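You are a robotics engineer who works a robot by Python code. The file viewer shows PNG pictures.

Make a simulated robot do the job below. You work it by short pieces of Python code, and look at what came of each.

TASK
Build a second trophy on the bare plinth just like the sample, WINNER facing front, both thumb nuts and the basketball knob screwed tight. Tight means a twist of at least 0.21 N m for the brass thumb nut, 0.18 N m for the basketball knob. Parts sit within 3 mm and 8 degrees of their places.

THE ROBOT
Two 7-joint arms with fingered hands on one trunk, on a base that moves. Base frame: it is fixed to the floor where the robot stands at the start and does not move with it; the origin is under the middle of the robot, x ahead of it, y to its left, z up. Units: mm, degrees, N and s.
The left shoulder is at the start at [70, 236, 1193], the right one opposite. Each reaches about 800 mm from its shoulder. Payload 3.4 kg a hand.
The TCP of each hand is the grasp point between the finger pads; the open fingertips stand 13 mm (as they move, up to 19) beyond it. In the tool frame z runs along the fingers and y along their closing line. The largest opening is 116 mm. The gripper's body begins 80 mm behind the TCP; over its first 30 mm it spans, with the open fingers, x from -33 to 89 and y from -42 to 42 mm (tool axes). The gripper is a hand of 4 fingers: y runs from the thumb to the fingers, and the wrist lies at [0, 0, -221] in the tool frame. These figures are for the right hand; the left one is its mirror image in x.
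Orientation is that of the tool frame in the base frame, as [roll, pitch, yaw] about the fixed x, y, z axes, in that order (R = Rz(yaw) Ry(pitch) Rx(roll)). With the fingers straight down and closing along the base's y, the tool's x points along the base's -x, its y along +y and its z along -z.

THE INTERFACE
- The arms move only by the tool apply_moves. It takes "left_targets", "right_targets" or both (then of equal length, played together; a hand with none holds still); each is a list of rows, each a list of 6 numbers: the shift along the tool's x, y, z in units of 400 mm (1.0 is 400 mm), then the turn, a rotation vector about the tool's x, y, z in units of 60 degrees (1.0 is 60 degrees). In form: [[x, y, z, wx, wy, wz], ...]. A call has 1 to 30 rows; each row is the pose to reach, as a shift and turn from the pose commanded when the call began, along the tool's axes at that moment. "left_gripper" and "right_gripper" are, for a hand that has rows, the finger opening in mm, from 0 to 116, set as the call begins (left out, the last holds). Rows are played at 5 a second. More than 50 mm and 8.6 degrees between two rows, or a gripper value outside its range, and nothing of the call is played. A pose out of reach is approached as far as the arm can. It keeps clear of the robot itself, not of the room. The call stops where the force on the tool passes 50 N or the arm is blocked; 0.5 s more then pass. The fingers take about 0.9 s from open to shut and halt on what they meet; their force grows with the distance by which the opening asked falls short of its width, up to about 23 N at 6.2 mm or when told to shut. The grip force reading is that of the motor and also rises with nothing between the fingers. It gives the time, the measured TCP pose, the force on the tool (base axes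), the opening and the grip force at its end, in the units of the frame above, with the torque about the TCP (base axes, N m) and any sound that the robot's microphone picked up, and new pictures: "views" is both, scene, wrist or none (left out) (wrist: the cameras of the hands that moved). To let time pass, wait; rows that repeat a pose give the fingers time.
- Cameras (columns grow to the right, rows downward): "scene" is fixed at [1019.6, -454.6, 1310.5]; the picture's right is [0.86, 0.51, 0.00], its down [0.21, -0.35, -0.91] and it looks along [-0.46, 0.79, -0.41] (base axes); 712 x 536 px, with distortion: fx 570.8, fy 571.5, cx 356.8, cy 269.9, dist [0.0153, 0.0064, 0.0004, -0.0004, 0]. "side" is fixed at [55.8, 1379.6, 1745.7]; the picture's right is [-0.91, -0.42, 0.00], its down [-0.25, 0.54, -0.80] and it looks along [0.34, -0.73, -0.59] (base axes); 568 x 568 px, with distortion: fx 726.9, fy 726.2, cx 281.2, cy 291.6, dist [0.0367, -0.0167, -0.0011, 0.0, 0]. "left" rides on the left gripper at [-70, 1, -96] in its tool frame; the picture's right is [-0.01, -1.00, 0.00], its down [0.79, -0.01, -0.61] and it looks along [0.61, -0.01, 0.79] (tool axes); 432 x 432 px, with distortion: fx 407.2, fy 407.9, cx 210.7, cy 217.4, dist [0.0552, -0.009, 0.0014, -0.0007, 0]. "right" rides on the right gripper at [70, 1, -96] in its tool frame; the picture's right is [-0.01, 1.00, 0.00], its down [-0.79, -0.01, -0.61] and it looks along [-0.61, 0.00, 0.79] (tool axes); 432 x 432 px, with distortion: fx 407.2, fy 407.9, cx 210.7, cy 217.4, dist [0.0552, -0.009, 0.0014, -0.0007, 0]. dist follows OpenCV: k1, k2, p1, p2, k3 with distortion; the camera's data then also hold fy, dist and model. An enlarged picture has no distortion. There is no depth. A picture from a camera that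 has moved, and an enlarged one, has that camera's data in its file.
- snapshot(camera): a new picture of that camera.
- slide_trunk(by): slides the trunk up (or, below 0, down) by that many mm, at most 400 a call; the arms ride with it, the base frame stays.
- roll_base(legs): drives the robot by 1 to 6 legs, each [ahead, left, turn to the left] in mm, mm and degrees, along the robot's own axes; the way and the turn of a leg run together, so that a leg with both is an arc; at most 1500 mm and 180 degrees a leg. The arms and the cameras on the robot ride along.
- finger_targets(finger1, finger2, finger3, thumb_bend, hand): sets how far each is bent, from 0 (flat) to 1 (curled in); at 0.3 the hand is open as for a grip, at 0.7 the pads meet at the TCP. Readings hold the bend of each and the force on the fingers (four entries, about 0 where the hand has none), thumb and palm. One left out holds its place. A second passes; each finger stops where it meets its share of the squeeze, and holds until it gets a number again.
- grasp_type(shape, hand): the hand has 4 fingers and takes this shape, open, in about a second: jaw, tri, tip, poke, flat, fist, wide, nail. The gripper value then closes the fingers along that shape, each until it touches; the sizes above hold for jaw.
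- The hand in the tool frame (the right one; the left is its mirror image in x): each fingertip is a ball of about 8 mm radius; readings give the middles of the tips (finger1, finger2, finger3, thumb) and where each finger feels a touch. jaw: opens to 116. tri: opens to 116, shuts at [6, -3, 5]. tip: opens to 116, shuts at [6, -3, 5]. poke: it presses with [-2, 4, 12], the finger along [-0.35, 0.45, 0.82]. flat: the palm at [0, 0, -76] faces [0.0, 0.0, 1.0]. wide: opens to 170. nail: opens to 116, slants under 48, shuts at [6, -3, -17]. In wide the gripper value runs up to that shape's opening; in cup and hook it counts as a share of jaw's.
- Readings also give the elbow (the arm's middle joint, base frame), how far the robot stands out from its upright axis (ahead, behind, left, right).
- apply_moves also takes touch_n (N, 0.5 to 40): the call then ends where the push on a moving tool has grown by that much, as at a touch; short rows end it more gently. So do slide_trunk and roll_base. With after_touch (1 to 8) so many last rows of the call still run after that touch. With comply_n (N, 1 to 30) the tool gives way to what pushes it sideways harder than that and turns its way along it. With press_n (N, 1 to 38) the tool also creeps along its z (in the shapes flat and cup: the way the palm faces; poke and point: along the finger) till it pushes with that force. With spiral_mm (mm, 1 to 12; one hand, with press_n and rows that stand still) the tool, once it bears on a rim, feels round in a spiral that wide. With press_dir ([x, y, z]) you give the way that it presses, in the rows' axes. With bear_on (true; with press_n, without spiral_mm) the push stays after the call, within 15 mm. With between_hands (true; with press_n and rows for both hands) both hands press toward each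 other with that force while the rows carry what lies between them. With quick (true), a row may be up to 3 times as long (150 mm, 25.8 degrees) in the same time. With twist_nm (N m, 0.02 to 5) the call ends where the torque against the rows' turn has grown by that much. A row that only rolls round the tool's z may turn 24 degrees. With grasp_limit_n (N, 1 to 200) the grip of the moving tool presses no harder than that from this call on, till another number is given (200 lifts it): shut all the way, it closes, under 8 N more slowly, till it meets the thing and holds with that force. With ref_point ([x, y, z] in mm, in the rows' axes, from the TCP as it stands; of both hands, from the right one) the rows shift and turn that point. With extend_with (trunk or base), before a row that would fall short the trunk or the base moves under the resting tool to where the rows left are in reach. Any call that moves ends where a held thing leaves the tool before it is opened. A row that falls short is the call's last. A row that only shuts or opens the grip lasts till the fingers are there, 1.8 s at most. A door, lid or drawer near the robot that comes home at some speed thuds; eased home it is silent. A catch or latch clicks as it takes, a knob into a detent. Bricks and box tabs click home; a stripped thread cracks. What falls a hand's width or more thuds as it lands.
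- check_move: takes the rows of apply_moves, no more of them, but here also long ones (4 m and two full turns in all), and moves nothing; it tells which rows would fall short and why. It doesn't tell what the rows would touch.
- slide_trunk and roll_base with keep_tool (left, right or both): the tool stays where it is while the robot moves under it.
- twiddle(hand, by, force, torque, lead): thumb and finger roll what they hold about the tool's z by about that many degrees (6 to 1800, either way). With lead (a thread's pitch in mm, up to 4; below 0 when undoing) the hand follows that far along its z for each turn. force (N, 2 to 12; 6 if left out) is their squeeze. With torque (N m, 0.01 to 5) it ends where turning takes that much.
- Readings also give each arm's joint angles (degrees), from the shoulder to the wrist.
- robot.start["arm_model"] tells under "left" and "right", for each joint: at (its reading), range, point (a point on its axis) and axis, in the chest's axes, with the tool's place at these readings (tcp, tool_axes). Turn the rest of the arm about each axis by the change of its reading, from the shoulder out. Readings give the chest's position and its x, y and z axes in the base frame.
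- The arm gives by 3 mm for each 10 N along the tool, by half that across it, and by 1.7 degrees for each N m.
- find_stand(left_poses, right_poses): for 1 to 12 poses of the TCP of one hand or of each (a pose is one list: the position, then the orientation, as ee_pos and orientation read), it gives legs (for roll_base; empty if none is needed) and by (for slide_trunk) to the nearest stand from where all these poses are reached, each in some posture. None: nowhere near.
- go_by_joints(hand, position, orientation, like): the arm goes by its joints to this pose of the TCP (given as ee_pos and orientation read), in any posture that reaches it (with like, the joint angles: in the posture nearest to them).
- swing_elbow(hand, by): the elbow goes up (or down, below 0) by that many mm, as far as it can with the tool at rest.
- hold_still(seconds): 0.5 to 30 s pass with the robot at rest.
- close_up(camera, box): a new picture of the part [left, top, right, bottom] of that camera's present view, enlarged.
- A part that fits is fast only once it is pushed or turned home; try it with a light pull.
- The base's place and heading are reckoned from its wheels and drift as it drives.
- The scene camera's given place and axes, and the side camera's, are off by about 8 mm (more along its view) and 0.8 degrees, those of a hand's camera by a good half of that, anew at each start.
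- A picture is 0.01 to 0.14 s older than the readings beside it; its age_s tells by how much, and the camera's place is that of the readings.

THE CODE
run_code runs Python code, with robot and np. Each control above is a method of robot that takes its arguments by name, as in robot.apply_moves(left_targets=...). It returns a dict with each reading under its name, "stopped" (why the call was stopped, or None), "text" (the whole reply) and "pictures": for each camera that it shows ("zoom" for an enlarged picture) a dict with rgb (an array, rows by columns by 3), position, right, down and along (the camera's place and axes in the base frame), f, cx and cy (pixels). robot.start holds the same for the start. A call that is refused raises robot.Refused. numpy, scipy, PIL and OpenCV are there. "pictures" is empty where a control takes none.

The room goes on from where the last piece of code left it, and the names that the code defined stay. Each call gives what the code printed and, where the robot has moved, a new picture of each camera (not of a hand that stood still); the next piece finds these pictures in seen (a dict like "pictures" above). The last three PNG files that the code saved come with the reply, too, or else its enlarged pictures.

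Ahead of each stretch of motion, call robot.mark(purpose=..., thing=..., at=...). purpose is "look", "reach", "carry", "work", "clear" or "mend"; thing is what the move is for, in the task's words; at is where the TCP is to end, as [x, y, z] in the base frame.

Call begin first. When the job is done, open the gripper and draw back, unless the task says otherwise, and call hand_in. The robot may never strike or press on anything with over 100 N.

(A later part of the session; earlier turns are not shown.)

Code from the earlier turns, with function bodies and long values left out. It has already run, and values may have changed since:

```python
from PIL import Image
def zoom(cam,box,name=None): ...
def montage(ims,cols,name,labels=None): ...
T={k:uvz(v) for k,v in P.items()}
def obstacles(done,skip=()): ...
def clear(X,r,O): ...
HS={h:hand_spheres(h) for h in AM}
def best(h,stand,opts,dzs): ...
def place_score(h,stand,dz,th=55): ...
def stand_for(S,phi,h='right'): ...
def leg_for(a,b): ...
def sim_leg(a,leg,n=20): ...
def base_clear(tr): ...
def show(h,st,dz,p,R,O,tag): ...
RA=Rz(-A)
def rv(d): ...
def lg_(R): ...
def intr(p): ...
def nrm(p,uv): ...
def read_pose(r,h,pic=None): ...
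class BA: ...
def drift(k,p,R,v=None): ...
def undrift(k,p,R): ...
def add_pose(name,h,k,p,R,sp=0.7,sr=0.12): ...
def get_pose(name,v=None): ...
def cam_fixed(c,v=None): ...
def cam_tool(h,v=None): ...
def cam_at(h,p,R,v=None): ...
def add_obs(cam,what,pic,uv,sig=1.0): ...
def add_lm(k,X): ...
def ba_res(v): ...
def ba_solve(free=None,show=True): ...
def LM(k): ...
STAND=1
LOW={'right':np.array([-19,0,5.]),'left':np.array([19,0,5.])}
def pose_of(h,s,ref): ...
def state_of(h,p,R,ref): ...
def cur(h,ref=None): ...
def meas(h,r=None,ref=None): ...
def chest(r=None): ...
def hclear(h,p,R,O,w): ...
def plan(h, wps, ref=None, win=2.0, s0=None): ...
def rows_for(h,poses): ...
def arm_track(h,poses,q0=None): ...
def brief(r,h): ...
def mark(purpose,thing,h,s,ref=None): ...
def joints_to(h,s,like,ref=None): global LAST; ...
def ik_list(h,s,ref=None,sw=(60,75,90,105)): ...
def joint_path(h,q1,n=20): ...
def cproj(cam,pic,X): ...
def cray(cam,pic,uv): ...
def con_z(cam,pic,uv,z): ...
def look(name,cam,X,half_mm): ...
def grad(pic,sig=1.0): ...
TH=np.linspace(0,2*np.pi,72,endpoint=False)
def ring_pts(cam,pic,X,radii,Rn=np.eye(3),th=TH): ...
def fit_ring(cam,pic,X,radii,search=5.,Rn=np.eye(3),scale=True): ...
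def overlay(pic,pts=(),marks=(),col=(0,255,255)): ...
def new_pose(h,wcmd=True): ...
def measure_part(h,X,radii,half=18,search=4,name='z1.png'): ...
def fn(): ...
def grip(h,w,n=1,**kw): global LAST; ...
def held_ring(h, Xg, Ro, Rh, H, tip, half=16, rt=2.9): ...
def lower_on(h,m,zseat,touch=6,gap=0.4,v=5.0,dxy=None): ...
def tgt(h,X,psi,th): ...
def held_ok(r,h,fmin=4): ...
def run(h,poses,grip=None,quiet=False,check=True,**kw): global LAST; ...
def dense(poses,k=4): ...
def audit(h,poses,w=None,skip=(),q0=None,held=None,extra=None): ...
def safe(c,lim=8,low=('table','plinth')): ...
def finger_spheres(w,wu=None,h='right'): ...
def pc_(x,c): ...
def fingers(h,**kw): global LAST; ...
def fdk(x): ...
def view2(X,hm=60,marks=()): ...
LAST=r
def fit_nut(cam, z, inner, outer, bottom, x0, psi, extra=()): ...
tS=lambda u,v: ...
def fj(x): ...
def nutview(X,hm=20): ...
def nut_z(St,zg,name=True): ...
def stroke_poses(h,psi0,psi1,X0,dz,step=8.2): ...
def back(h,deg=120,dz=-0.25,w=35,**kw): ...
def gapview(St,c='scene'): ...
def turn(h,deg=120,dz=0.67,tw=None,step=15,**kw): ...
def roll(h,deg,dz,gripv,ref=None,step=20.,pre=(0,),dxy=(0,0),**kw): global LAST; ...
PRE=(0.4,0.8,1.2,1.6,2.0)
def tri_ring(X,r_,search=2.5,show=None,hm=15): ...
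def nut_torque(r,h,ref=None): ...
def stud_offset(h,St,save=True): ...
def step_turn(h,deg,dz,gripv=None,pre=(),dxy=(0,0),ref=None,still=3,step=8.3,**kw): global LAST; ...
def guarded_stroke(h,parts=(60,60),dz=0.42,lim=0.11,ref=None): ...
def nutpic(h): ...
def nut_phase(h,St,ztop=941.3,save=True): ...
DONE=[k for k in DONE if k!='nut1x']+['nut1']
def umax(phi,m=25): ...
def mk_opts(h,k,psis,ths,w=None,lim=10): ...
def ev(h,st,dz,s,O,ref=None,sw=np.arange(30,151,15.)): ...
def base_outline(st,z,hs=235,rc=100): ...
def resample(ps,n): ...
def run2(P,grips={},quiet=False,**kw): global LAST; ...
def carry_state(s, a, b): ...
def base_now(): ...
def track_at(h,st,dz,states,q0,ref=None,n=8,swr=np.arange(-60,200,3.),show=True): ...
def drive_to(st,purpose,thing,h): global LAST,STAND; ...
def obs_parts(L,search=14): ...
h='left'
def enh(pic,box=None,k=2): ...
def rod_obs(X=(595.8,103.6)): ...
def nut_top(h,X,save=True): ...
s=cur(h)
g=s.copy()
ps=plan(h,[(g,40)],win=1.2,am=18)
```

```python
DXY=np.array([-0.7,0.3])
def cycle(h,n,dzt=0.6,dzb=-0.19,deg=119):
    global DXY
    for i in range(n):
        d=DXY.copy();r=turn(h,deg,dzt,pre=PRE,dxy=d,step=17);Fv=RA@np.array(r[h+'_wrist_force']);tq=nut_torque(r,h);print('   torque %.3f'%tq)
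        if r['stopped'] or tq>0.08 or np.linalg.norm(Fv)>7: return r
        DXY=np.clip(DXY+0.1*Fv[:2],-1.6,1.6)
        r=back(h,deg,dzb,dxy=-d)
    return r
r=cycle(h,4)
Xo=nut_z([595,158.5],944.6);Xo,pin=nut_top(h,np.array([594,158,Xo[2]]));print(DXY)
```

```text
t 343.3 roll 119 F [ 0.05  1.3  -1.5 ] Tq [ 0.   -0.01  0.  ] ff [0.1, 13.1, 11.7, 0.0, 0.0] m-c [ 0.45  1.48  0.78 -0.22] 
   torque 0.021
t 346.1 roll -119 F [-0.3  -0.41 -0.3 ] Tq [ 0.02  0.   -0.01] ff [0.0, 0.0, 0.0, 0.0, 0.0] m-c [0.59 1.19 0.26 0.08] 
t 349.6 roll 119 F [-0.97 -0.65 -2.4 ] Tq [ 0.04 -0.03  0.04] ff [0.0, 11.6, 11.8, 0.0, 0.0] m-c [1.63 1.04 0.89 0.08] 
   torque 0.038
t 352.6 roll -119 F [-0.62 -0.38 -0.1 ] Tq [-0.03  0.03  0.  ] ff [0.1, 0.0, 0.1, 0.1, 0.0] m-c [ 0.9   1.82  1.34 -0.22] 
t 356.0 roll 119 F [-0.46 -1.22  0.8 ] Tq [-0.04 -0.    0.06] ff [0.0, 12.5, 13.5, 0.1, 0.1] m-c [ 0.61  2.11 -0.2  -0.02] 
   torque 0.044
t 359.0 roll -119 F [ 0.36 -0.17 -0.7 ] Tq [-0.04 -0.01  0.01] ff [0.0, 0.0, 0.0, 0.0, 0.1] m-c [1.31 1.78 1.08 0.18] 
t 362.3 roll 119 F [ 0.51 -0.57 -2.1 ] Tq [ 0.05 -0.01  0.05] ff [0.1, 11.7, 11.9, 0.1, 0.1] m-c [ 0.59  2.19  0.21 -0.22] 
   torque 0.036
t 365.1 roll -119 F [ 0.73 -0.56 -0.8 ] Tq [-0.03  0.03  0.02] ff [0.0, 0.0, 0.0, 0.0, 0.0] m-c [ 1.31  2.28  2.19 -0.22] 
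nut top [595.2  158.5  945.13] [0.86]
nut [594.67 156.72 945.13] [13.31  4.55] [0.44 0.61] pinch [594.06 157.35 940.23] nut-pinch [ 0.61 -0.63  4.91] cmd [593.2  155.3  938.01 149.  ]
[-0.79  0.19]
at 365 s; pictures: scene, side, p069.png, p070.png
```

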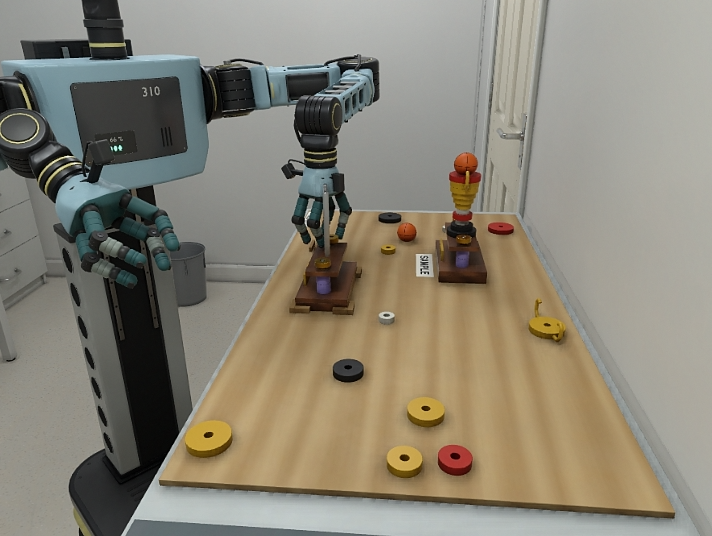

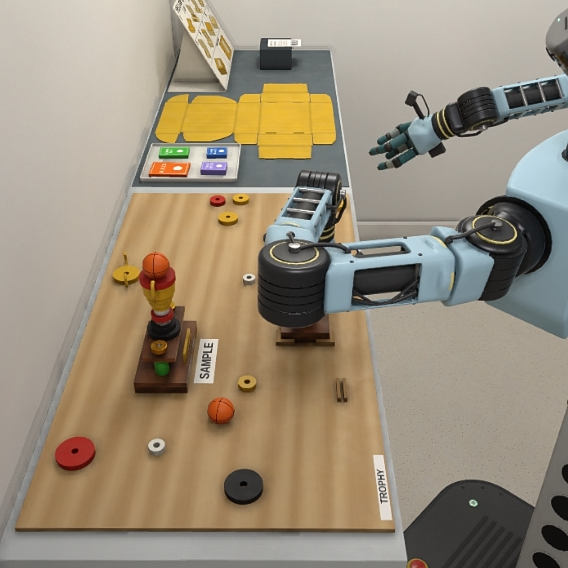

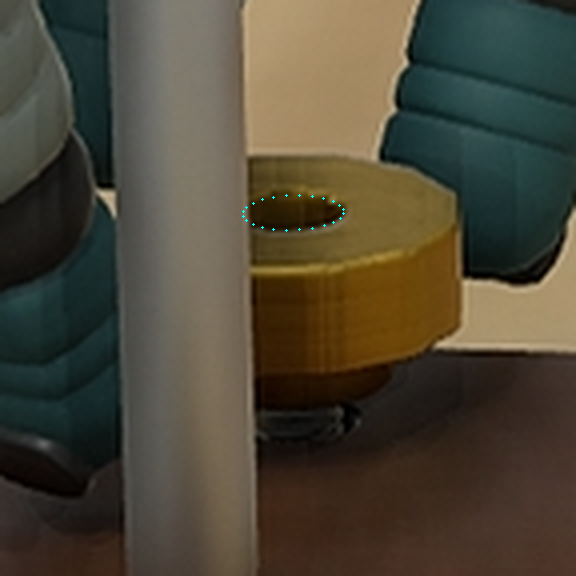

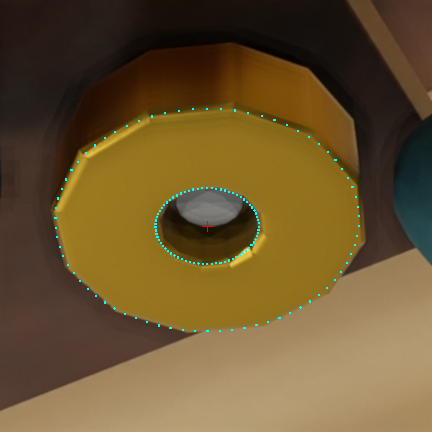

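```python
r=cycle(h,6,dzt=0.55,dzb=-0.15)
Xo=nut_z([595,158.5],942.7);Xo,pin=nut_top(h,np.array([594,158,Xo[2]]));print(DXY)
```

```text
t 368.4 roll 119 F [ 1.01  2.18 -0.6 ] Tq [ 0.01 -0.03 -0.01] ff [0.1, 13.2, 11.0, 0.0, 0.1] m-c [ 1.88  2.41  1.31 -0.12] 
   torque 0.016
t 371.3 roll -119 F [ 0.14 -0.17  0.5 ] Tq [-0.01 -0.02 -0.02] ff [0.1, 0.0, 0.1, 0.0, 0.0] m-c [-0.07  1.72  0.72  0.08] 
t 374.6 roll 119 F [1.88 1.44 0.6 ] Tq [ 0.04 -0.02  0.05] ff [0.1, 13.0, 12.8, 0.0, 0.1] m-c [ 1.12  0.92  1.6  -0.22] 
   torque 0.056
t 377.4 roll -119 F [ 0.82 -0.38  0.  ] Tq [-0.03 -0.01 -0.05] ff [0.1, 0.1, 0.0, 0.1, 0.0] m-c [0.74 1.25 0.72 0.08] 
t 380.8 roll 119 F [ 2.32  0.25 -0.5 ] Tq [0.05 0.01 0.02] ff [0.0, 11.8, 12.3, 0.0, 0.1] m-c [0.98 2.28 1.14 0.08] 
   torque 0.002
t 383.6 roll -119 F [-0.07 -0.63  0.5 ] Tq [-0.   -0.01  0.07] ff [0.1, 0.0, 0.1, 0.1, 0.0] m-c [0.88 1.62 1.22 0.18] 
t 386.9 roll 119 F [ 0.08  0.4  -0.7 ] Tq [-0.   -0.01  0.05] ff [0.1, 11.9, 11.8, 0.1, 0.0] m-c [ 0.49  1.22  0.87 -0.22] 
   torque 0.056
t 389.7 roll -119 F [ 0.86 -0.51  0.2 ] Tq [-0.01  0.    0.03] ff [0.0, 0.1, 0.1, 0.0, 0.0] m-c [ 1.55  1.34  0.42 -0.12] 
t 393.0 roll 119 F [-0.58 -1.72 -1.3 ] Tq [ 0.03 -0.05  0.03] ff [0.0, 10.7, 11.3, 0.0, 0.1] m-c [ 1.36  0.94 -0.09 -0.12] 
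   torque 0.007
t 395.8 roll -119 F [-0.22 -0.23  1.5 ] Tq [-0.01  0.02 -0.03] ff [0.0, 0.0, 0.1, 0.0, 0.1] m-c [ 1.77 -0.28  0.99 -0.02] 
t 399.2 roll 119 F [-0.6   2.26  9.  ] Tq [-0.15  0.11 -0.01] ff [0.1, 0.1, 0.0, 0.0, 0.1] m-c [ 0.22  1.79  0.67 -0.02] 
   torque 0.033
nut top [595.42 158.5  943.04] [0.58]
nut [592.82 158.81 943.04] [13.    4.76] [0.35 0.42] pinch [593.09 157.47 936.01] nut-pinch [-0.27  1.34  7.03] cmd [592.89 155.74 935.46  30.  ]
[-0.31  0.44]
at 400 s; pictures: scene, left, side, p071.png, p072.png
```

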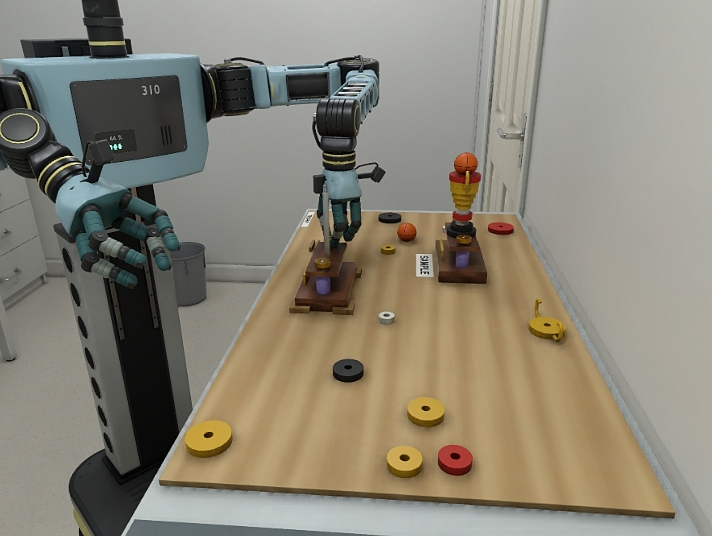

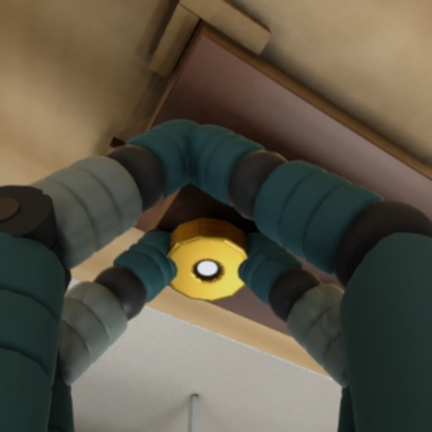

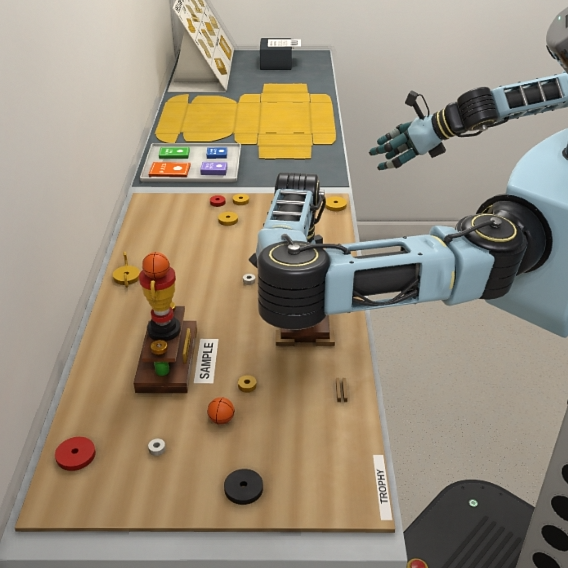

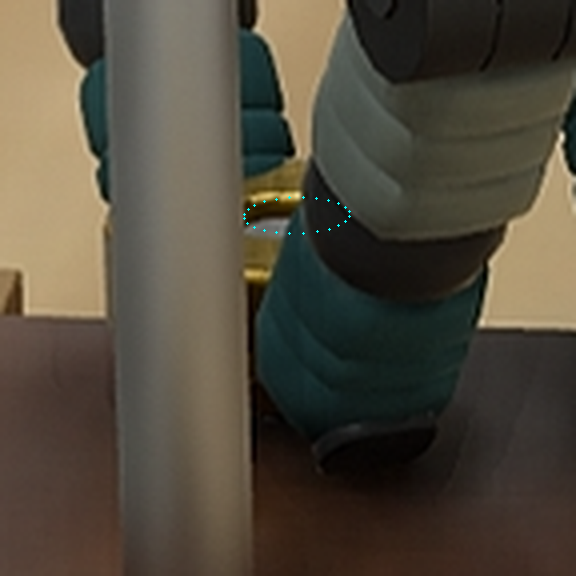

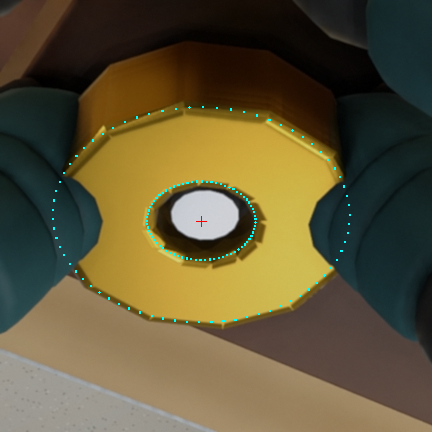

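```python
print(LAST['text'])
cs=cam_fixed('scene');zz=look('scene',cs,np.array([596,158,945.]),40)
montage([Image.fromarray(zz['rgb']).resize((1068,804),Image.LANCZOS),Image.fromarray(zoom('left',[100,160,316,376])['rgb']).resize((700,700),Image.LANCZOS)],1,fn())
```

```text
time_s: 399.2
left_ee_pos: [484.4, 418.9, 941.0]
left_orientation: [179.4, -0.2, -124.7]
left_wrist_force: [-1.5, 1.8, 9.0]
left_ft_torque: [-0.18, 0.04, -0.01]
left_width: 2.3
left_grasp_force: 13.8
left_shape: jaw
left_bend: [0.71, 0.66, 0.65, 0.71]
left_finger forces: [0.1, 0.1, 0.0, 0.0, 0.1, 0.0]
left_fingertips: [[-19.2, 6.1, 4.9], [18.9, 14.1, 3.9], [19.2, -15.9, 3.5], [-18.5, -0.2, 1.9]]
left_joint angles: [96.7, 65.3, -101.8, 120.2, -89.9, 84.0, 37.1]
left_elbow: [364.5, 697.5, 1197.1]
right_ee_pos: [479.0, -12.9, 1048.7]
right_orientation: [-179.9, -55.2, 3.2]
right_wrist_force: [-0.1, 0.0, 0.1]
right_ft_torque: [-0.02, 0.01, 0.02]
right_width: 37.5
right_grasp_force: 0.1
right_shape: tip
right_bend: [0.57, 0.57, 0.56, 0.57]
right_finger forces: [0.0, 0.1, 0.0, 0.0, 0.1, 0.1]
right_fingertips: [[19.2, 27.1, 5.1], [-18.9, 26.0, 4.9], [-19.3, -28.1, 5.0], [19.8, -27.3, 4.1]]
right_joint angles: [96.4, 71.2, -99.0, 132.4, -135.8, 48.9, -30.2]
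right_elbow: [55.4, -212.8, 1197.9]
left joints allow a turn about the tool's z of: [210.0, -130.0]
trunk travel left (down, up): [-696.0, 244.0]
robot x, y, heading: [26.0, 301.3, -17.1]
stands out: [566.0, 263.0, 540.0, 550.0]
chest position: [26.7, 305.9, 1185.3]
chest axes: [[0.9557, -0.2942, -0.0019], [0.2942, 0.9557, 0.0], [0.0018, -0.0006, 1.0]]
at 400 s; pictures: p073.png
```

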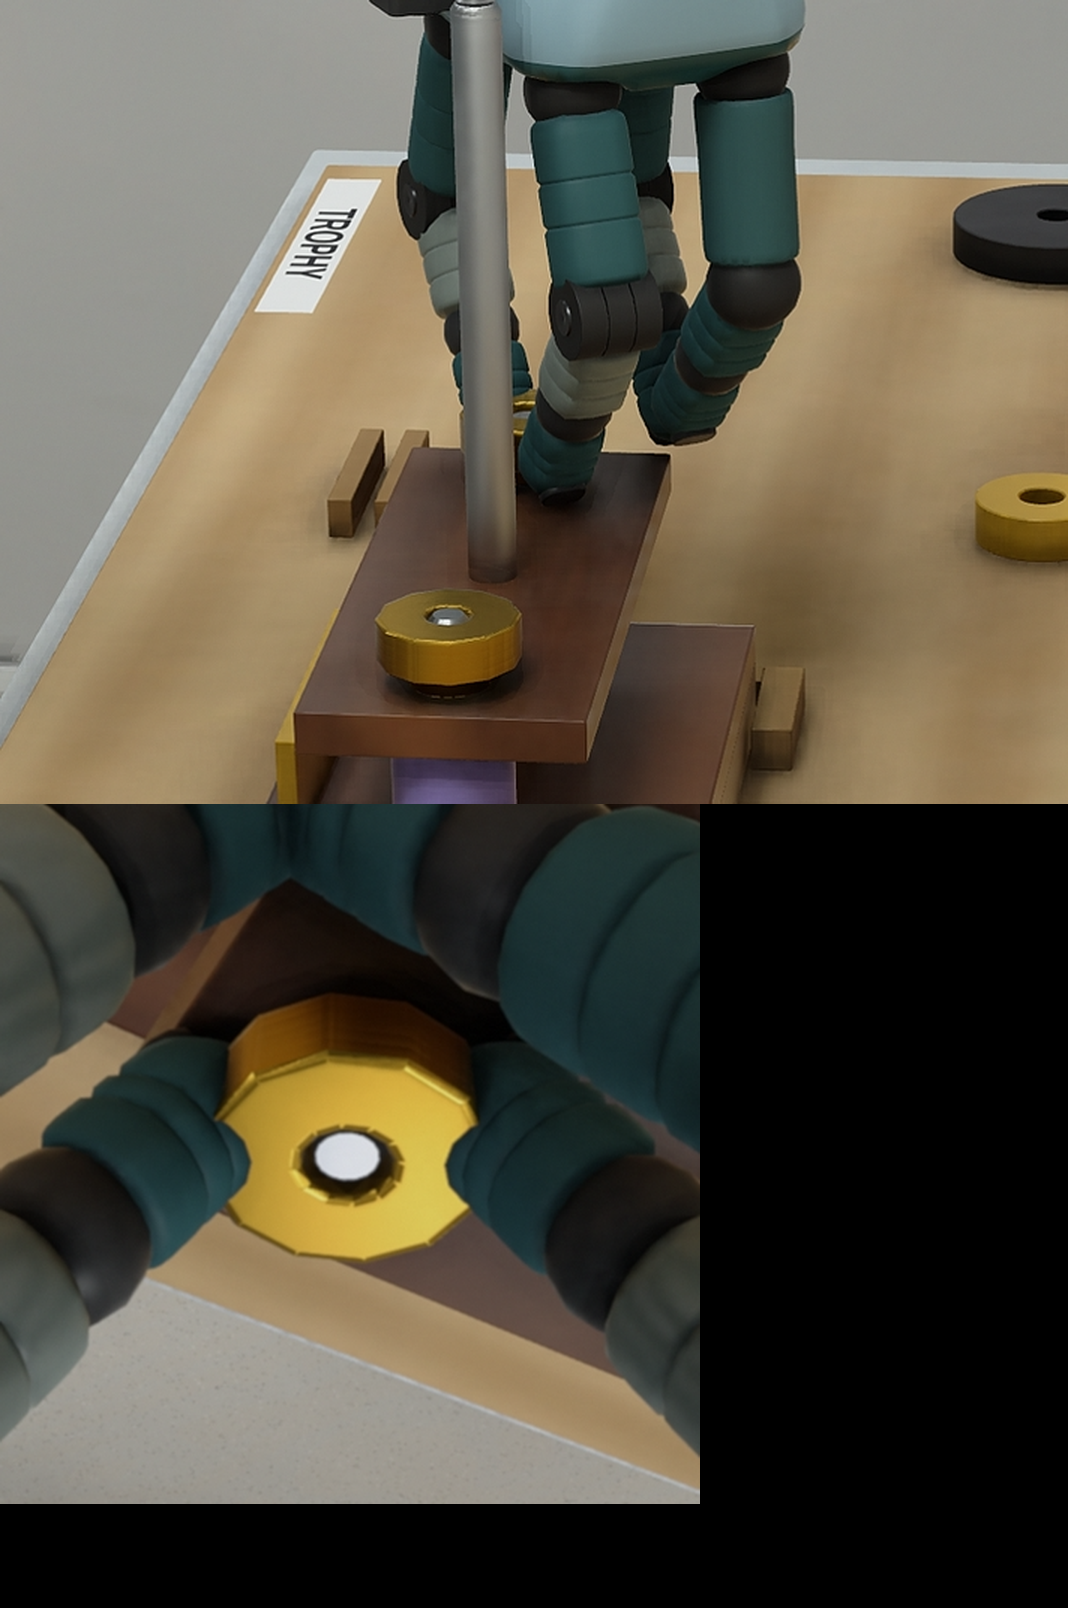

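```python
mark('mend','second brass thumb nut',h,[593.2,155.3,938,149,0])
s=cur(h);r=run(h,[pose_of(h,s+[0,0,dz,0,0,0],LOW[h]) for dz in(1.0,2.0,2.6)],grip=35,check=False)
print(r['left_fingertips'])
r=roll(h,-119,0,None,step=21,quick=True,pre=(),dxy=(0.3,-0.44))
Xo=nut_z([595,158.5],942.9);Xo,pin=nut_top(h,np.array([594,158,Xo[2]]))
```

```text
t 401.1 stopped: None | meas [593.96 157.5  938.33  30.28  -0.2    0.5 ] | meas-cmd [ 1.08  1.75  0.27  0.28 -0.2   0.5 ] 
  F [ 0.49  0.1  -0.8 ] Tq [-0.02 -0.01 -0.01] w 35.2 gf 0.0 ff [0.0, 0.0, 0.1, 0.0, 0.1, 0.0] 
  q [96.9, 65.6, -101.6, 120.5, -89.8, 84.2, 37.2] elbow [ 621.74  479.17 1195.2 ] chest z 1185.3
  > left joints allow a turn about the tool's z of: [210.0, -130.0]
[[-19.0, 26.1, 5.2], [19.2, 26.3, 4.5], [18.7, -25.2, 3.8], [-19.2, -25.9, 4.7]]
t 403.7 roll -119 F [ 0.27  0.1  -1.1 ] Tq [-0.01  0.    0.  ] ff [0.0, 0.1, 0.0, 0.1, 0.0] m-c [ 1.91  2.1   1.44 -0.02] 
nut top [594.01 158.5  942.62] [0.68]
nut [594.9  155.86 942.62] [13.33  4.51] [0.38 0.44] pinch [595.1  157.3  939.02] nut-pinch [-0.19 -1.44  3.59] cmd [593.19 155.3  938.06 149.  ]
at 404 s; pictures: scene, left, side, p074.png, p075.png
```

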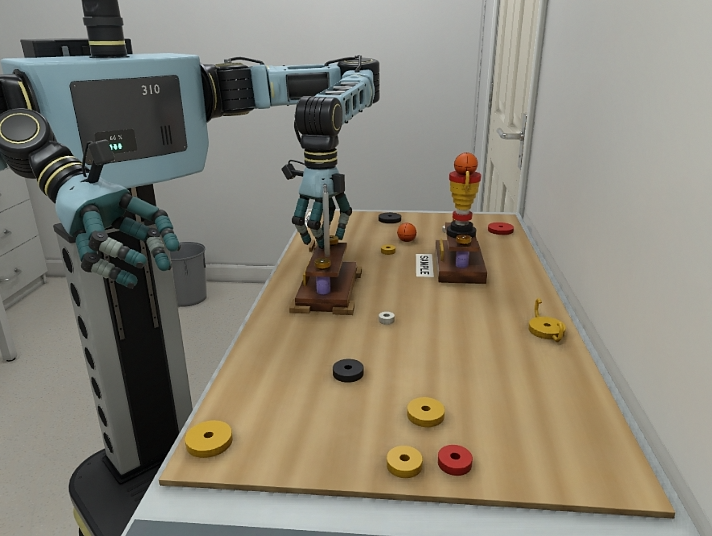

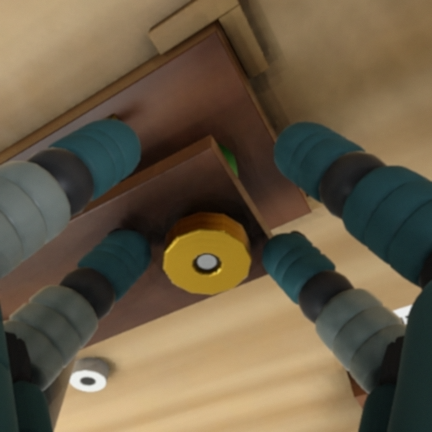

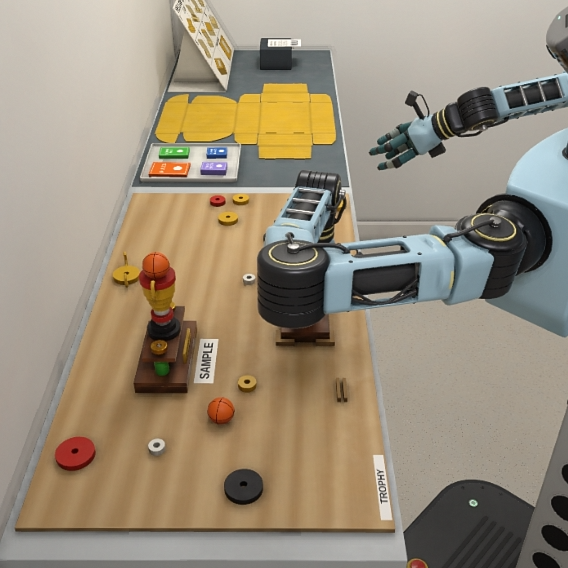

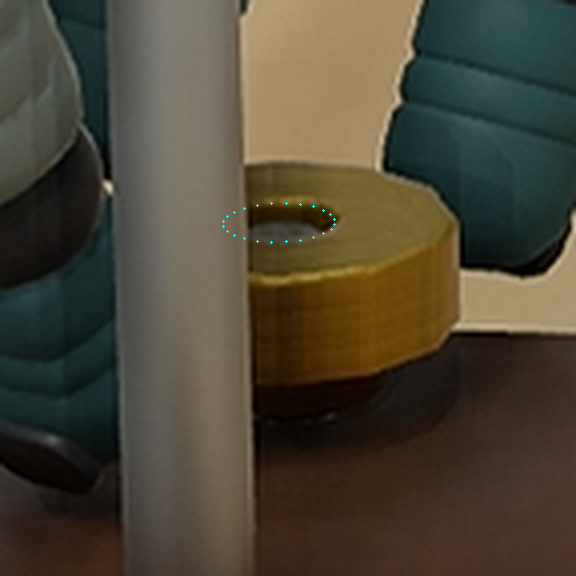

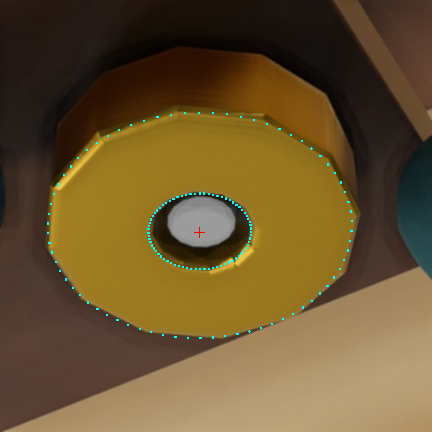

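```python
mark('work','second brass thumb nut',h,[593.2,155.3,936.5,30,0])
r=cycle(h,3,dzt=0.45,dzb=-0.15)
Xo=nut_z([595,158.5],941.8);Xs,pin=stud_offset(h,np.array([594.5,157,941.9]));print(DXY)
```

```text
t 407.1 roll 119 F [ 0.4  -0.08 -0.9 ] Tq [-0.02 -0.    0.03] ff [0.0, 11.7, 12.0, 0.0, 0.1] m-c [1.65 1.1  0.59 0.08] 
   torque 0.025
t 409.9 roll -119 F [-0.24  0.66  0.5 ] Tq [ 0.03 -0.01  0.  ] ff [0.0, 0.0, 0.1, 0.0, 0.0] m-c [ 1.94  3.32 -1.26 -0.02] 
t 413.3 roll 119 F [-0.45 -1.44 -2.2 ] Tq [0.03 0.01 0.07] ff [0.1, 11.4, 12.8, 0.0, 0.0] m-c [ 1.64  2.53 -1.51 -0.12] 
   torque 0.051
t 416.1 roll -119 F [ 0.24 -0.44 -0.1 ] Tq [-0.02 -0.04  0.  ] ff [0.0, 0.1, 0.1, 0.1, 0.1] m-c [ 0.78  1.18 -1.36 -0.02] 
t 419.4 roll 119 F [-1.73 -0.63 -0.5 ] Tq [-0.01 -0.04  0.04] ff [0.1, 12.7, 11.5, 0.0, 0.1] m-c [ 0.97  2.27 -0.28 -0.02] 
   torque 0.046
t 422.2 roll -119 F [-0.26 -0.32  0.7 ] Tq [ 0.02  0.01 -0.03] ff [0.1, 0.0, 0.0, 0.1, 0.0] m-c [1.8  2.04 0.27 0.28] 
nut top [595.4  158.5  941.75] [0.72]
stud tip [594.38 157.45 941.9 ] [3.02] [1.] nut top [594.36 157.41 942.25] pinch [595.08 157.17 937.41] cmd [593.19 155.3  937.16] stud-pinch [-0.7   0.28  4.49]
[-0.49  0.23]
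at 422 s; pictures: scene, side, p076.png, p077.png
```

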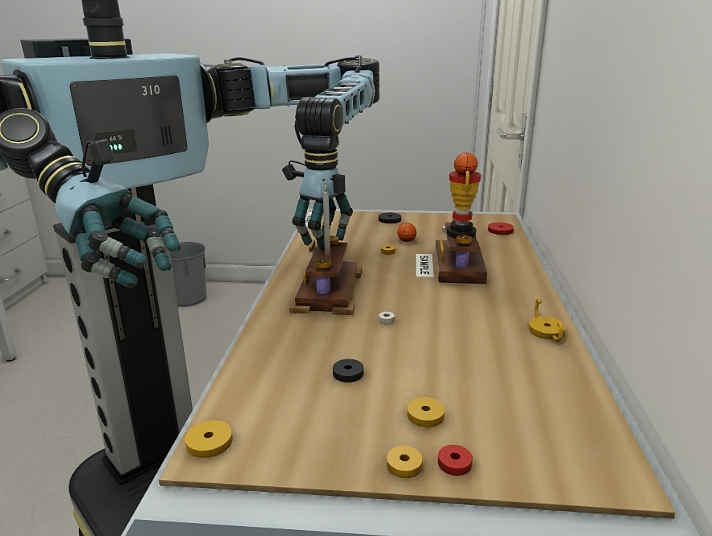

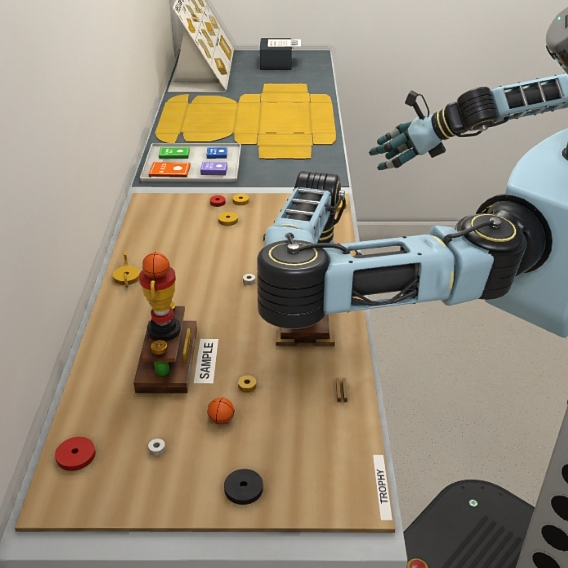

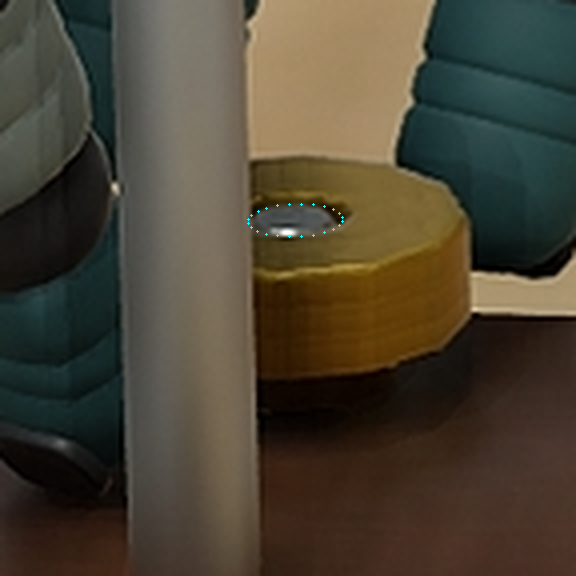

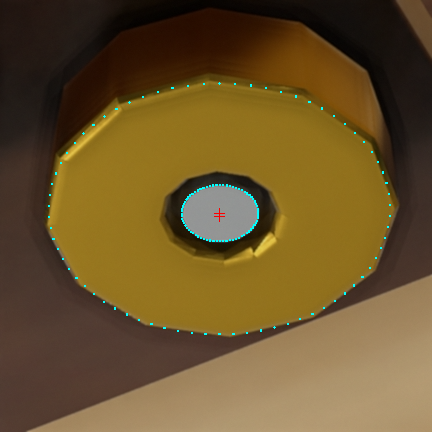

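```python
r=cycle(h,1,dzt=0.35,dzb=-0.7)
def half(h,deg,first,dz,dxy):
    r=step_turn(h,deg,dz,gripv=0 if first else None,pre=PRE if first else (),dxy=dxy,still=2,step=12,quick=True);return r,nut_torque(r,h)
r,tq=half(h,60,True,0.2,(0,0))
if tq<0.09: r,tq=half(h,59,False,0.2,(-0.4,0.2))
Xs,pin=stud_offset(h,np.array([594.5,157,941.9]))
```

```text
t 425.5 roll 119 F [ 0.83  0.83 -0.5 ] Tq [0.   0.01 0.04] ff [0.0, 11.5, 11.2, 0.1, 0.0] m-c [ 0.01  3.32  0.82 -0.12] 
   torque 0.046
t 428.3 roll -119 F [-0.56  0.7   0.2 ] Tq [-0.01 -0.02  0.  ] ff [0.0, 0.0, 0.1, 0.0, 0.0] m-c [0.16 2.15 1.06 0.08] 
t 430.9 psi 89 F [ 0.45  0.01 -0.7 ] axis torque 0.052 ff [0.1, 10.9, 10.5, 0.0, 0.0] m-c [ 1.63  1.85 -1.98 -0.11]
t 432.5 psi 30 F [-0.65  0.97 -0.9 ] axis torque 0.012 ff [0.0, 12.5, 11.2, 0.0, 0.0] m-c [ 1.58  3.11 -0.41 -0.22]
stud tip [593.51 158.25 941.9 ] [3.02] [1.] nut top [593.52 158.24 941.11] pinch [593.94 158.01 936.08] cmd [592.79 155.5  937.11] stud-pinch [-0.43  0.24  5.82]
at 433 s; pictures: scene, left, side, p078.png
```

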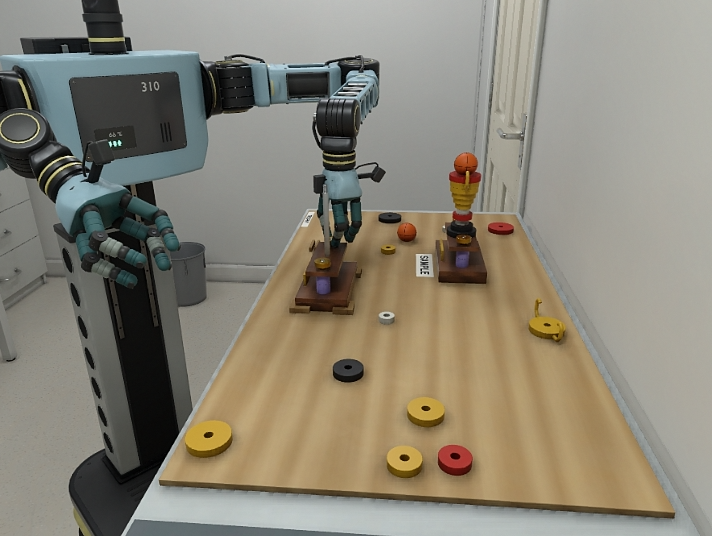

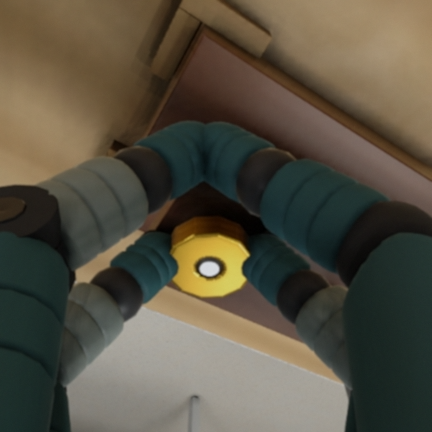

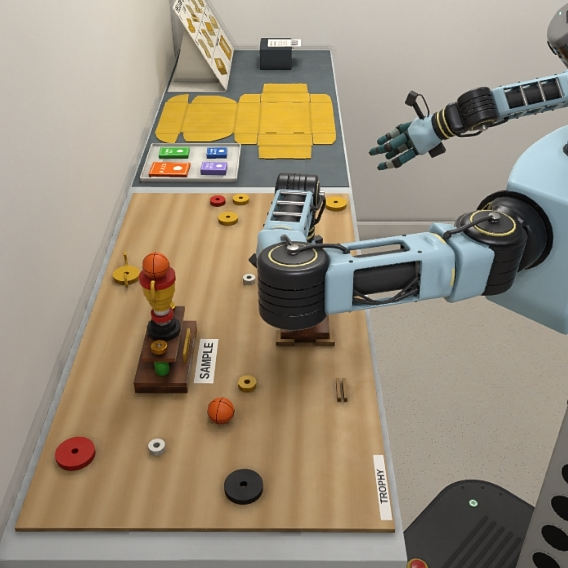

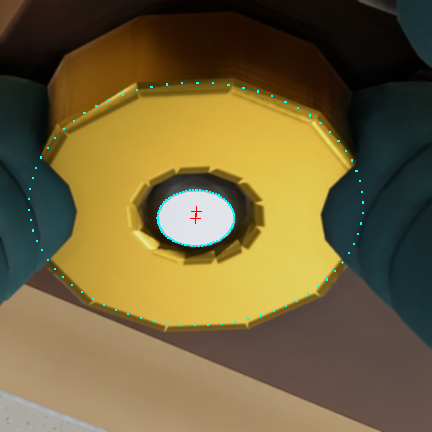

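```python
print(LAST['left_fingertips'])
r=back(h,119,-1.6,dxy=(0.4,-0.2))
Xs,pin=stud_offset(h,np.array([594.5,157,941.9]),save=False)
r=step_turn(h,50,0.15,gripv=0,pre=PRE,still=2,step=12,quick=True,grasp_limit_n=200);tq=nut_torque(r,h);print(r['left_fingertips'])
nutpic(h).save(fn())
```

```text
[[-19.0, 5.4, 3.9], [19.1, 14.6, 4.2], [18.9, -16.8, 3.1], [-18.8, -2.2, 3.4]]
t 435.3 roll -119 F [-0.41  0.3   0.1 ] Tq [ 0.02 -0.01  0.  ] ff [0.1, 0.0, 0.1, 0.0, 0.0] m-c [ 3.15  1.92 -1.64 -0.12] 
stud tip [595.71 156.48 941.9 ] [2.97] [1.] nut top [595.71 156.48 941.69] pinch [595.97 157.42 937.13] cmd [593.19 155.3  938.71] stud-pinch [-0.26 -0.94  4.77]
t 437.9 psi 99 F [-1.7  -1.53  1.  ] axis torque 0.196 ff [0.0, 22.5, 21.7, 0.1, 0.1] m-c [ 0.65  1.72 -1.83  0.19]
[[-18.7, 5.1, 4.2], [18.6, 16.7, 5.5], [19.5, -19.0, 3.8], [-18.8, -4.5, 2.8]]
at 438 s; pictures: scene, left, side, p079.png
```

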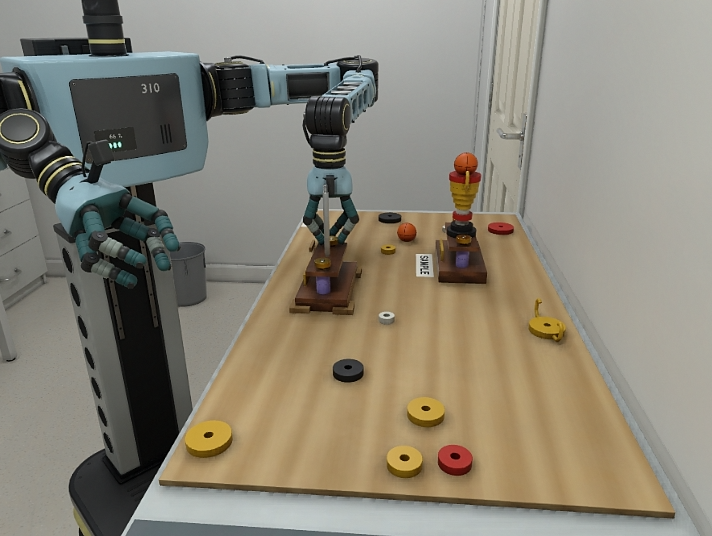

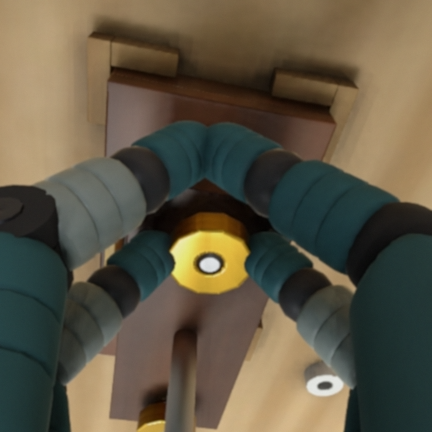

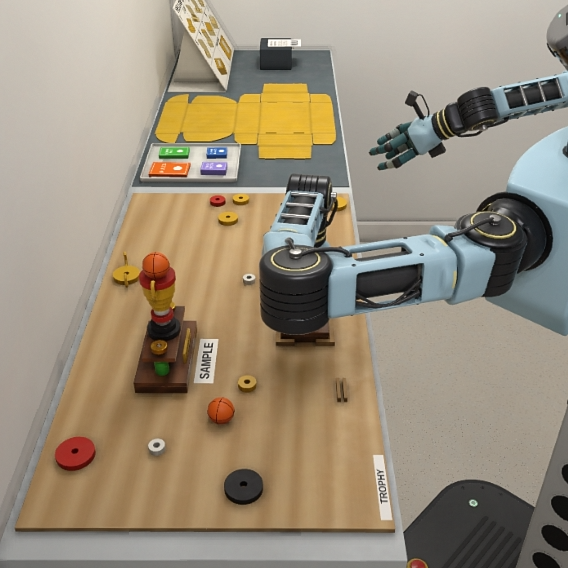

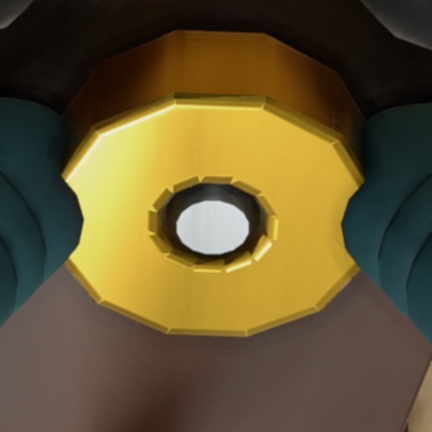

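```python
Xs,pin,ph1=nut_phase(h,np.array([594.5,157,941.9]),save=False)
r=step_turn(h,22,0.05,still=1,step=7.5);tq=nut_torque(r,h);print(r['left_ft_torque'],r['left_fingertips'])
Xs,pin,ph2=nut_phase(h,np.array([594.5,157,941.9]))
```

```text
stud [593.5  157.33 941.9 ] stud-pinch [-0.32  0.29  4.7 ] nut [594.03 156.43  13.45  22.74] vertex azimuth mod 30: 22.7 psi 99.3
t 439.1 psi 77 F [-1.89  0.21 -1.5 ] axis torque 0.346 ff [0.0, 24.7, 23.1, 0.0, 0.0] m-c [ 0.99  1.7  -0.84  0.39]
[0.04, -0.04, 0.31] [[-18.7, 5.1, 4.2], [18.6, 16.7, 5.5], [19.5, -19.0, 3.8], [-18.8, -4.5, 2.8]]
stud [593.82 157.08 941.9 ] stud-pinch [-0.27  0.33  4.06] nut [593.75 156.88  13.41   5.24] vertex azimuth mod 30: 5.2 psi 77.4
at 439 s; pictures: scene, left, side, p080.png
```

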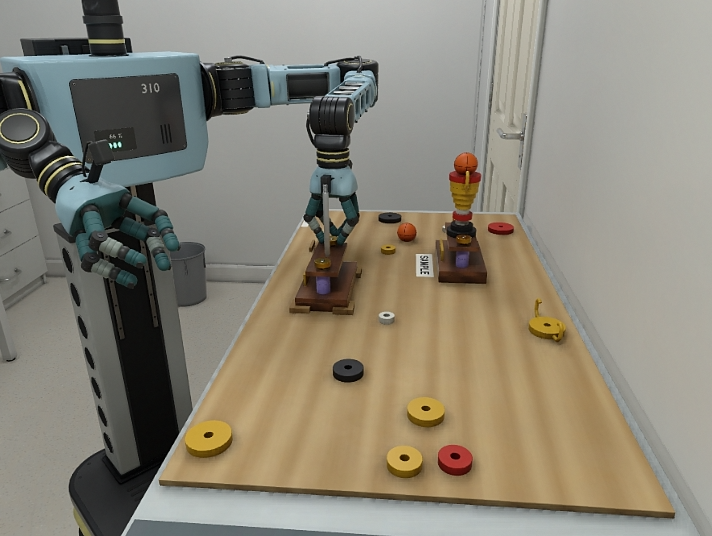

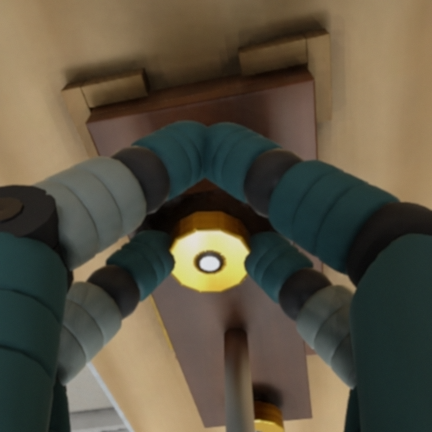

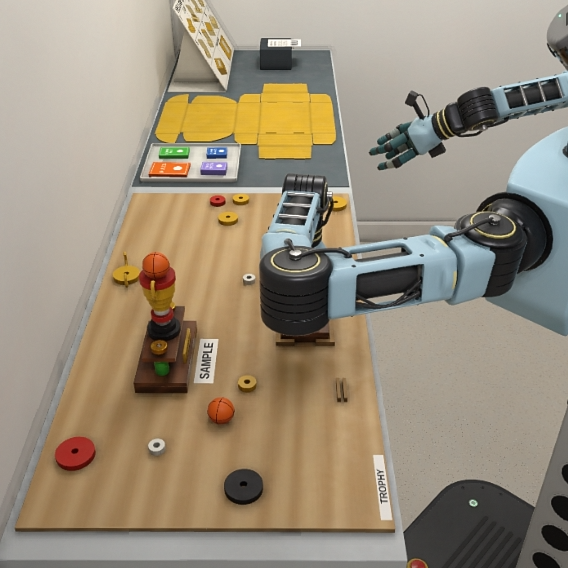

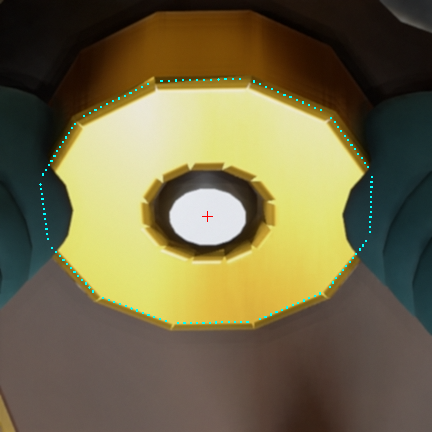

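```python
DONE.append('nut2')
def audit2(h,poses,w,wu=None,skip=(),extra=None,held=None,q0=None,arm=True):
    O=obstacles(DONE,skip);O.update(extra or {});dp=dense(poses)
    S=np.concatenate([HS[h],finger_spheres(w,wu,h)]+([np.array(held,float)] if held is not None else []))
    D=np.array([clear(p+S[:,:3]@R.T,S[:,3],O) for p,R in dp]);mn=D.min((0,1));names_=list(O)
    print('rows',len(poses),'hand:',', '.join('%s %.1f (row %.1f)'%(names_[j],mn[j],D[:,:,j].min(1).argmin()/4) for j in np.argsort(mn)[:5]))
    if arm:
        tr=arm_track(h,poses,q0)
        if any(x is None for x in tr): print('  model: out of reach at',[i for i,x in enumerate(tr) if x is None]);tr=[x for x in tr if x is not None]
        t=np.linspace(0,1,6)[:,None];ac=[clear(np.concatenate([x[1]+(x[2]-x[1])*t,x[2]+(x[3]-x[2])*t]),52,O).min() for x in tr]
        if tr: print('  arm clear %.0f, joint margin %.0f, D %.0f..%.0f, end q'%(min(ac),min(x[5] for x in tr),min(x[6] for x in tr),max(x[6] for x in tr)),np.round(tr[-1][0]),'sw',tr[-1][4]);QE[h]=tr[-1][0]
    return dict(zip(names_,mn))
QE={}
X=T['kL'];s=cur(h);pre=[X[0]-2,X[1]+3,903,-60,58]
ps=[pose_of(h,s+[0,0,0.3,0,0,0],LOW[h])]+plan(h,[([s[0],s[1]+3,s[2]+22,s[3],0],12),([630,225,985,45,0],45),([725,385,985,-15,12],70),([705,505,940,-55,48],60),(pre,30)],win=2,am=13)
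c=audit2(h,ps,72,skip=['sL','kL'],extra={'n2':('c',s[0],s[1],13.7,941)})
for psi,th in((-105,55),(-105,58),(-105,62),(-95,58)):
    pp=plan(h,[([594.4,102.9,935.8,psi,th],30)],s0=[594.4,102.9,1078,psi,th,0]);print(psi,th);audit2(h,pp,54,-4,q0=QE[h])
```

```text
rows 18 hand: deck 10.3 (row 0.0), rod 11.7 (row 0.0), n2 22.2 (row 1.0), table 35.7 (row 17.0), plate 36.4 (row 0.0)
  arm clear 73, joint margin -10, D 302..414, end q [ 125.  157. -110.  100.  -66.   73. -167.] sw 66.0
-105 55
rows 7 hand: deck 3.1 (row 6.0), rod 7.3 (row 5.8), sL 21.0 (row 6.0), sR 23.8 (row 6.0), plate 23.8 (row 6.0)
  arm clear 119, joint margin 16, D 306..325, end q [   6.   80.  -23.  123.  -71.   35. -137.] sw 87.0
-105 58
rows 7 hand: deck 3.1 (row 6.0), rod 5.9 (row 2.0), sL 18.9 (row 6.0), plate 23.8 (row 6.0), sR 25.6 (row 6.0)
  arm clear 123, joint margin 16, D 305..327, end q [  -1.   79.  -18.  123.  -66.   34. -143.] sw 87.0
-105 62
rows 7 hand: deck 3.1 (row 6.0), rod 4.3 (row 2.0), sL 15.6 (row 6.0), plate 23.8 (row 6.0), sR 28.0 (row 6.0)
  arm clear 119, joint margin 16, D 305..332, end q [ -13.   67.   -3.  122.  -71.   41. -145.] sw 75.0
-95 58
rows 7 hand: deck 3.6 (row 6.0), rod 5.9 (row 2.0), sL 23.1 (row 6.0), plate 23.8 (row 6.0), sR 26.0 (row 6.0)
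  arm clear 121, joint margin 9, D 274..299, end q [ -18.   68.    1.  130.  -93.   36. -119.] sw 75.0
at 439 s; pictures: none, as the robot has not moved
```

```python
for psi in(-60,-45,-30,-15):
    print(psi,[(a,b.astype(int).tolist(),c_) for a,b,c_ in ik_list(h,[X[0],X[1],869,psi,56],sw=(60,90,105)) if b[5]>0])
def mkpath(psi):
    pre=[X[0]-2,X[1]+3,903,psi,56]
    return [pose_of(h,s+[0,0,0.3,0,0,0],LOW[h])]+plan(h,[([s[0],s[1]+3,s[2]+22,s[3],0],12),([630,225,985,50,0],45),([725,385,980,0,12],70),([712,505,935,psi+5,46],60),(pre,30)],win=2,am=13)
for psi in(-60,-45,-35):
    ps=mkpath(psi);print(psi);c=audit2(h,ps,72,skip=['sL','kL']);print(robot.check_move(left_targets=rows_for(h,ps))['text'].split('\n')[0])
```

```text
-60 [(np.float64(60.0), [-48, 21, 68, 98, -74, 75, -168], 4), (np.float64(105.0), [95, 142, -122, 98, -32, 50, 171], 1)]
-45 [(np.float64(60.0), [-50, 13, 67, 109, -81, 62, -155], 16)]
-30 [(np.float64(60.0), [-52, 5, 65, 119, -93, 50, -139], 14)]
-15 [(np.float64(60.0), [-54, 1, 60, 128, -116, 39, -114], 12)]
-60
rows 18 hand: deck 10.3 (row 0.0), rod 11.7 (row 0.0), table 35.7 (row 17.0), plate 36.4 (row 0.0), plinth 48.5 (row 0.0)
  arm clear 73, joint margin -8, D 300..410, end q [ 119.  155. -111.  102.  -63.   69. -167.] sw 72.0
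left hand would fall short: row 17, 18 (row 17: joint 2, 7 at its end (1 is at the shoulder); short by 3.0 mm and 1.0 degrees; another posture of the arm reaches the last pose; with extend_with the robot looks for a place from which the rows are in reach)
-45
rows 17 hand: deck 10.3 (row 0.0), rod 11.7 (row 0.0), table 35.7 (row 16.0), plate 36.4 (row 0.0), plinth 48.5 (row 0.0)
  arm clear 73, joint margin -8, D 293..368, end q [  97.  155. -116.  113.  -47.   39. -167.] sw 96.0
left hand would fall short: row 16, 17 (row 16: joint 2, 7 at its end (1 is at the shoulder); short by 11.0 mm and 3.0 degrees; another posture of the arm reaches the last pose; with extend_with the robot looks for a place from which the rows are in reach)
-35
rows 16 hand: deck 10.3 (row 0.0), rod 11.7 (row 0.0), table 35.7 (row 15.0), plate 36.4 (row 0.0), plinth 48.5 (row 0.0)
  arm clear 73, joint margin 2, D 283..340, end q [  47.  138. -113.  120. -121.  -30.  -67.] sw 147.0
left hand would fall short: row 15, 16 (row 15: joint 2 at its end (1 is at the shoulder); short by 15.0 mm and 4.0 degrees; another posture of the arm reaches the last pose; with extend_with the robot looks for a place from which the rows are in reach)
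at 439 s; pictures: scene, side
```

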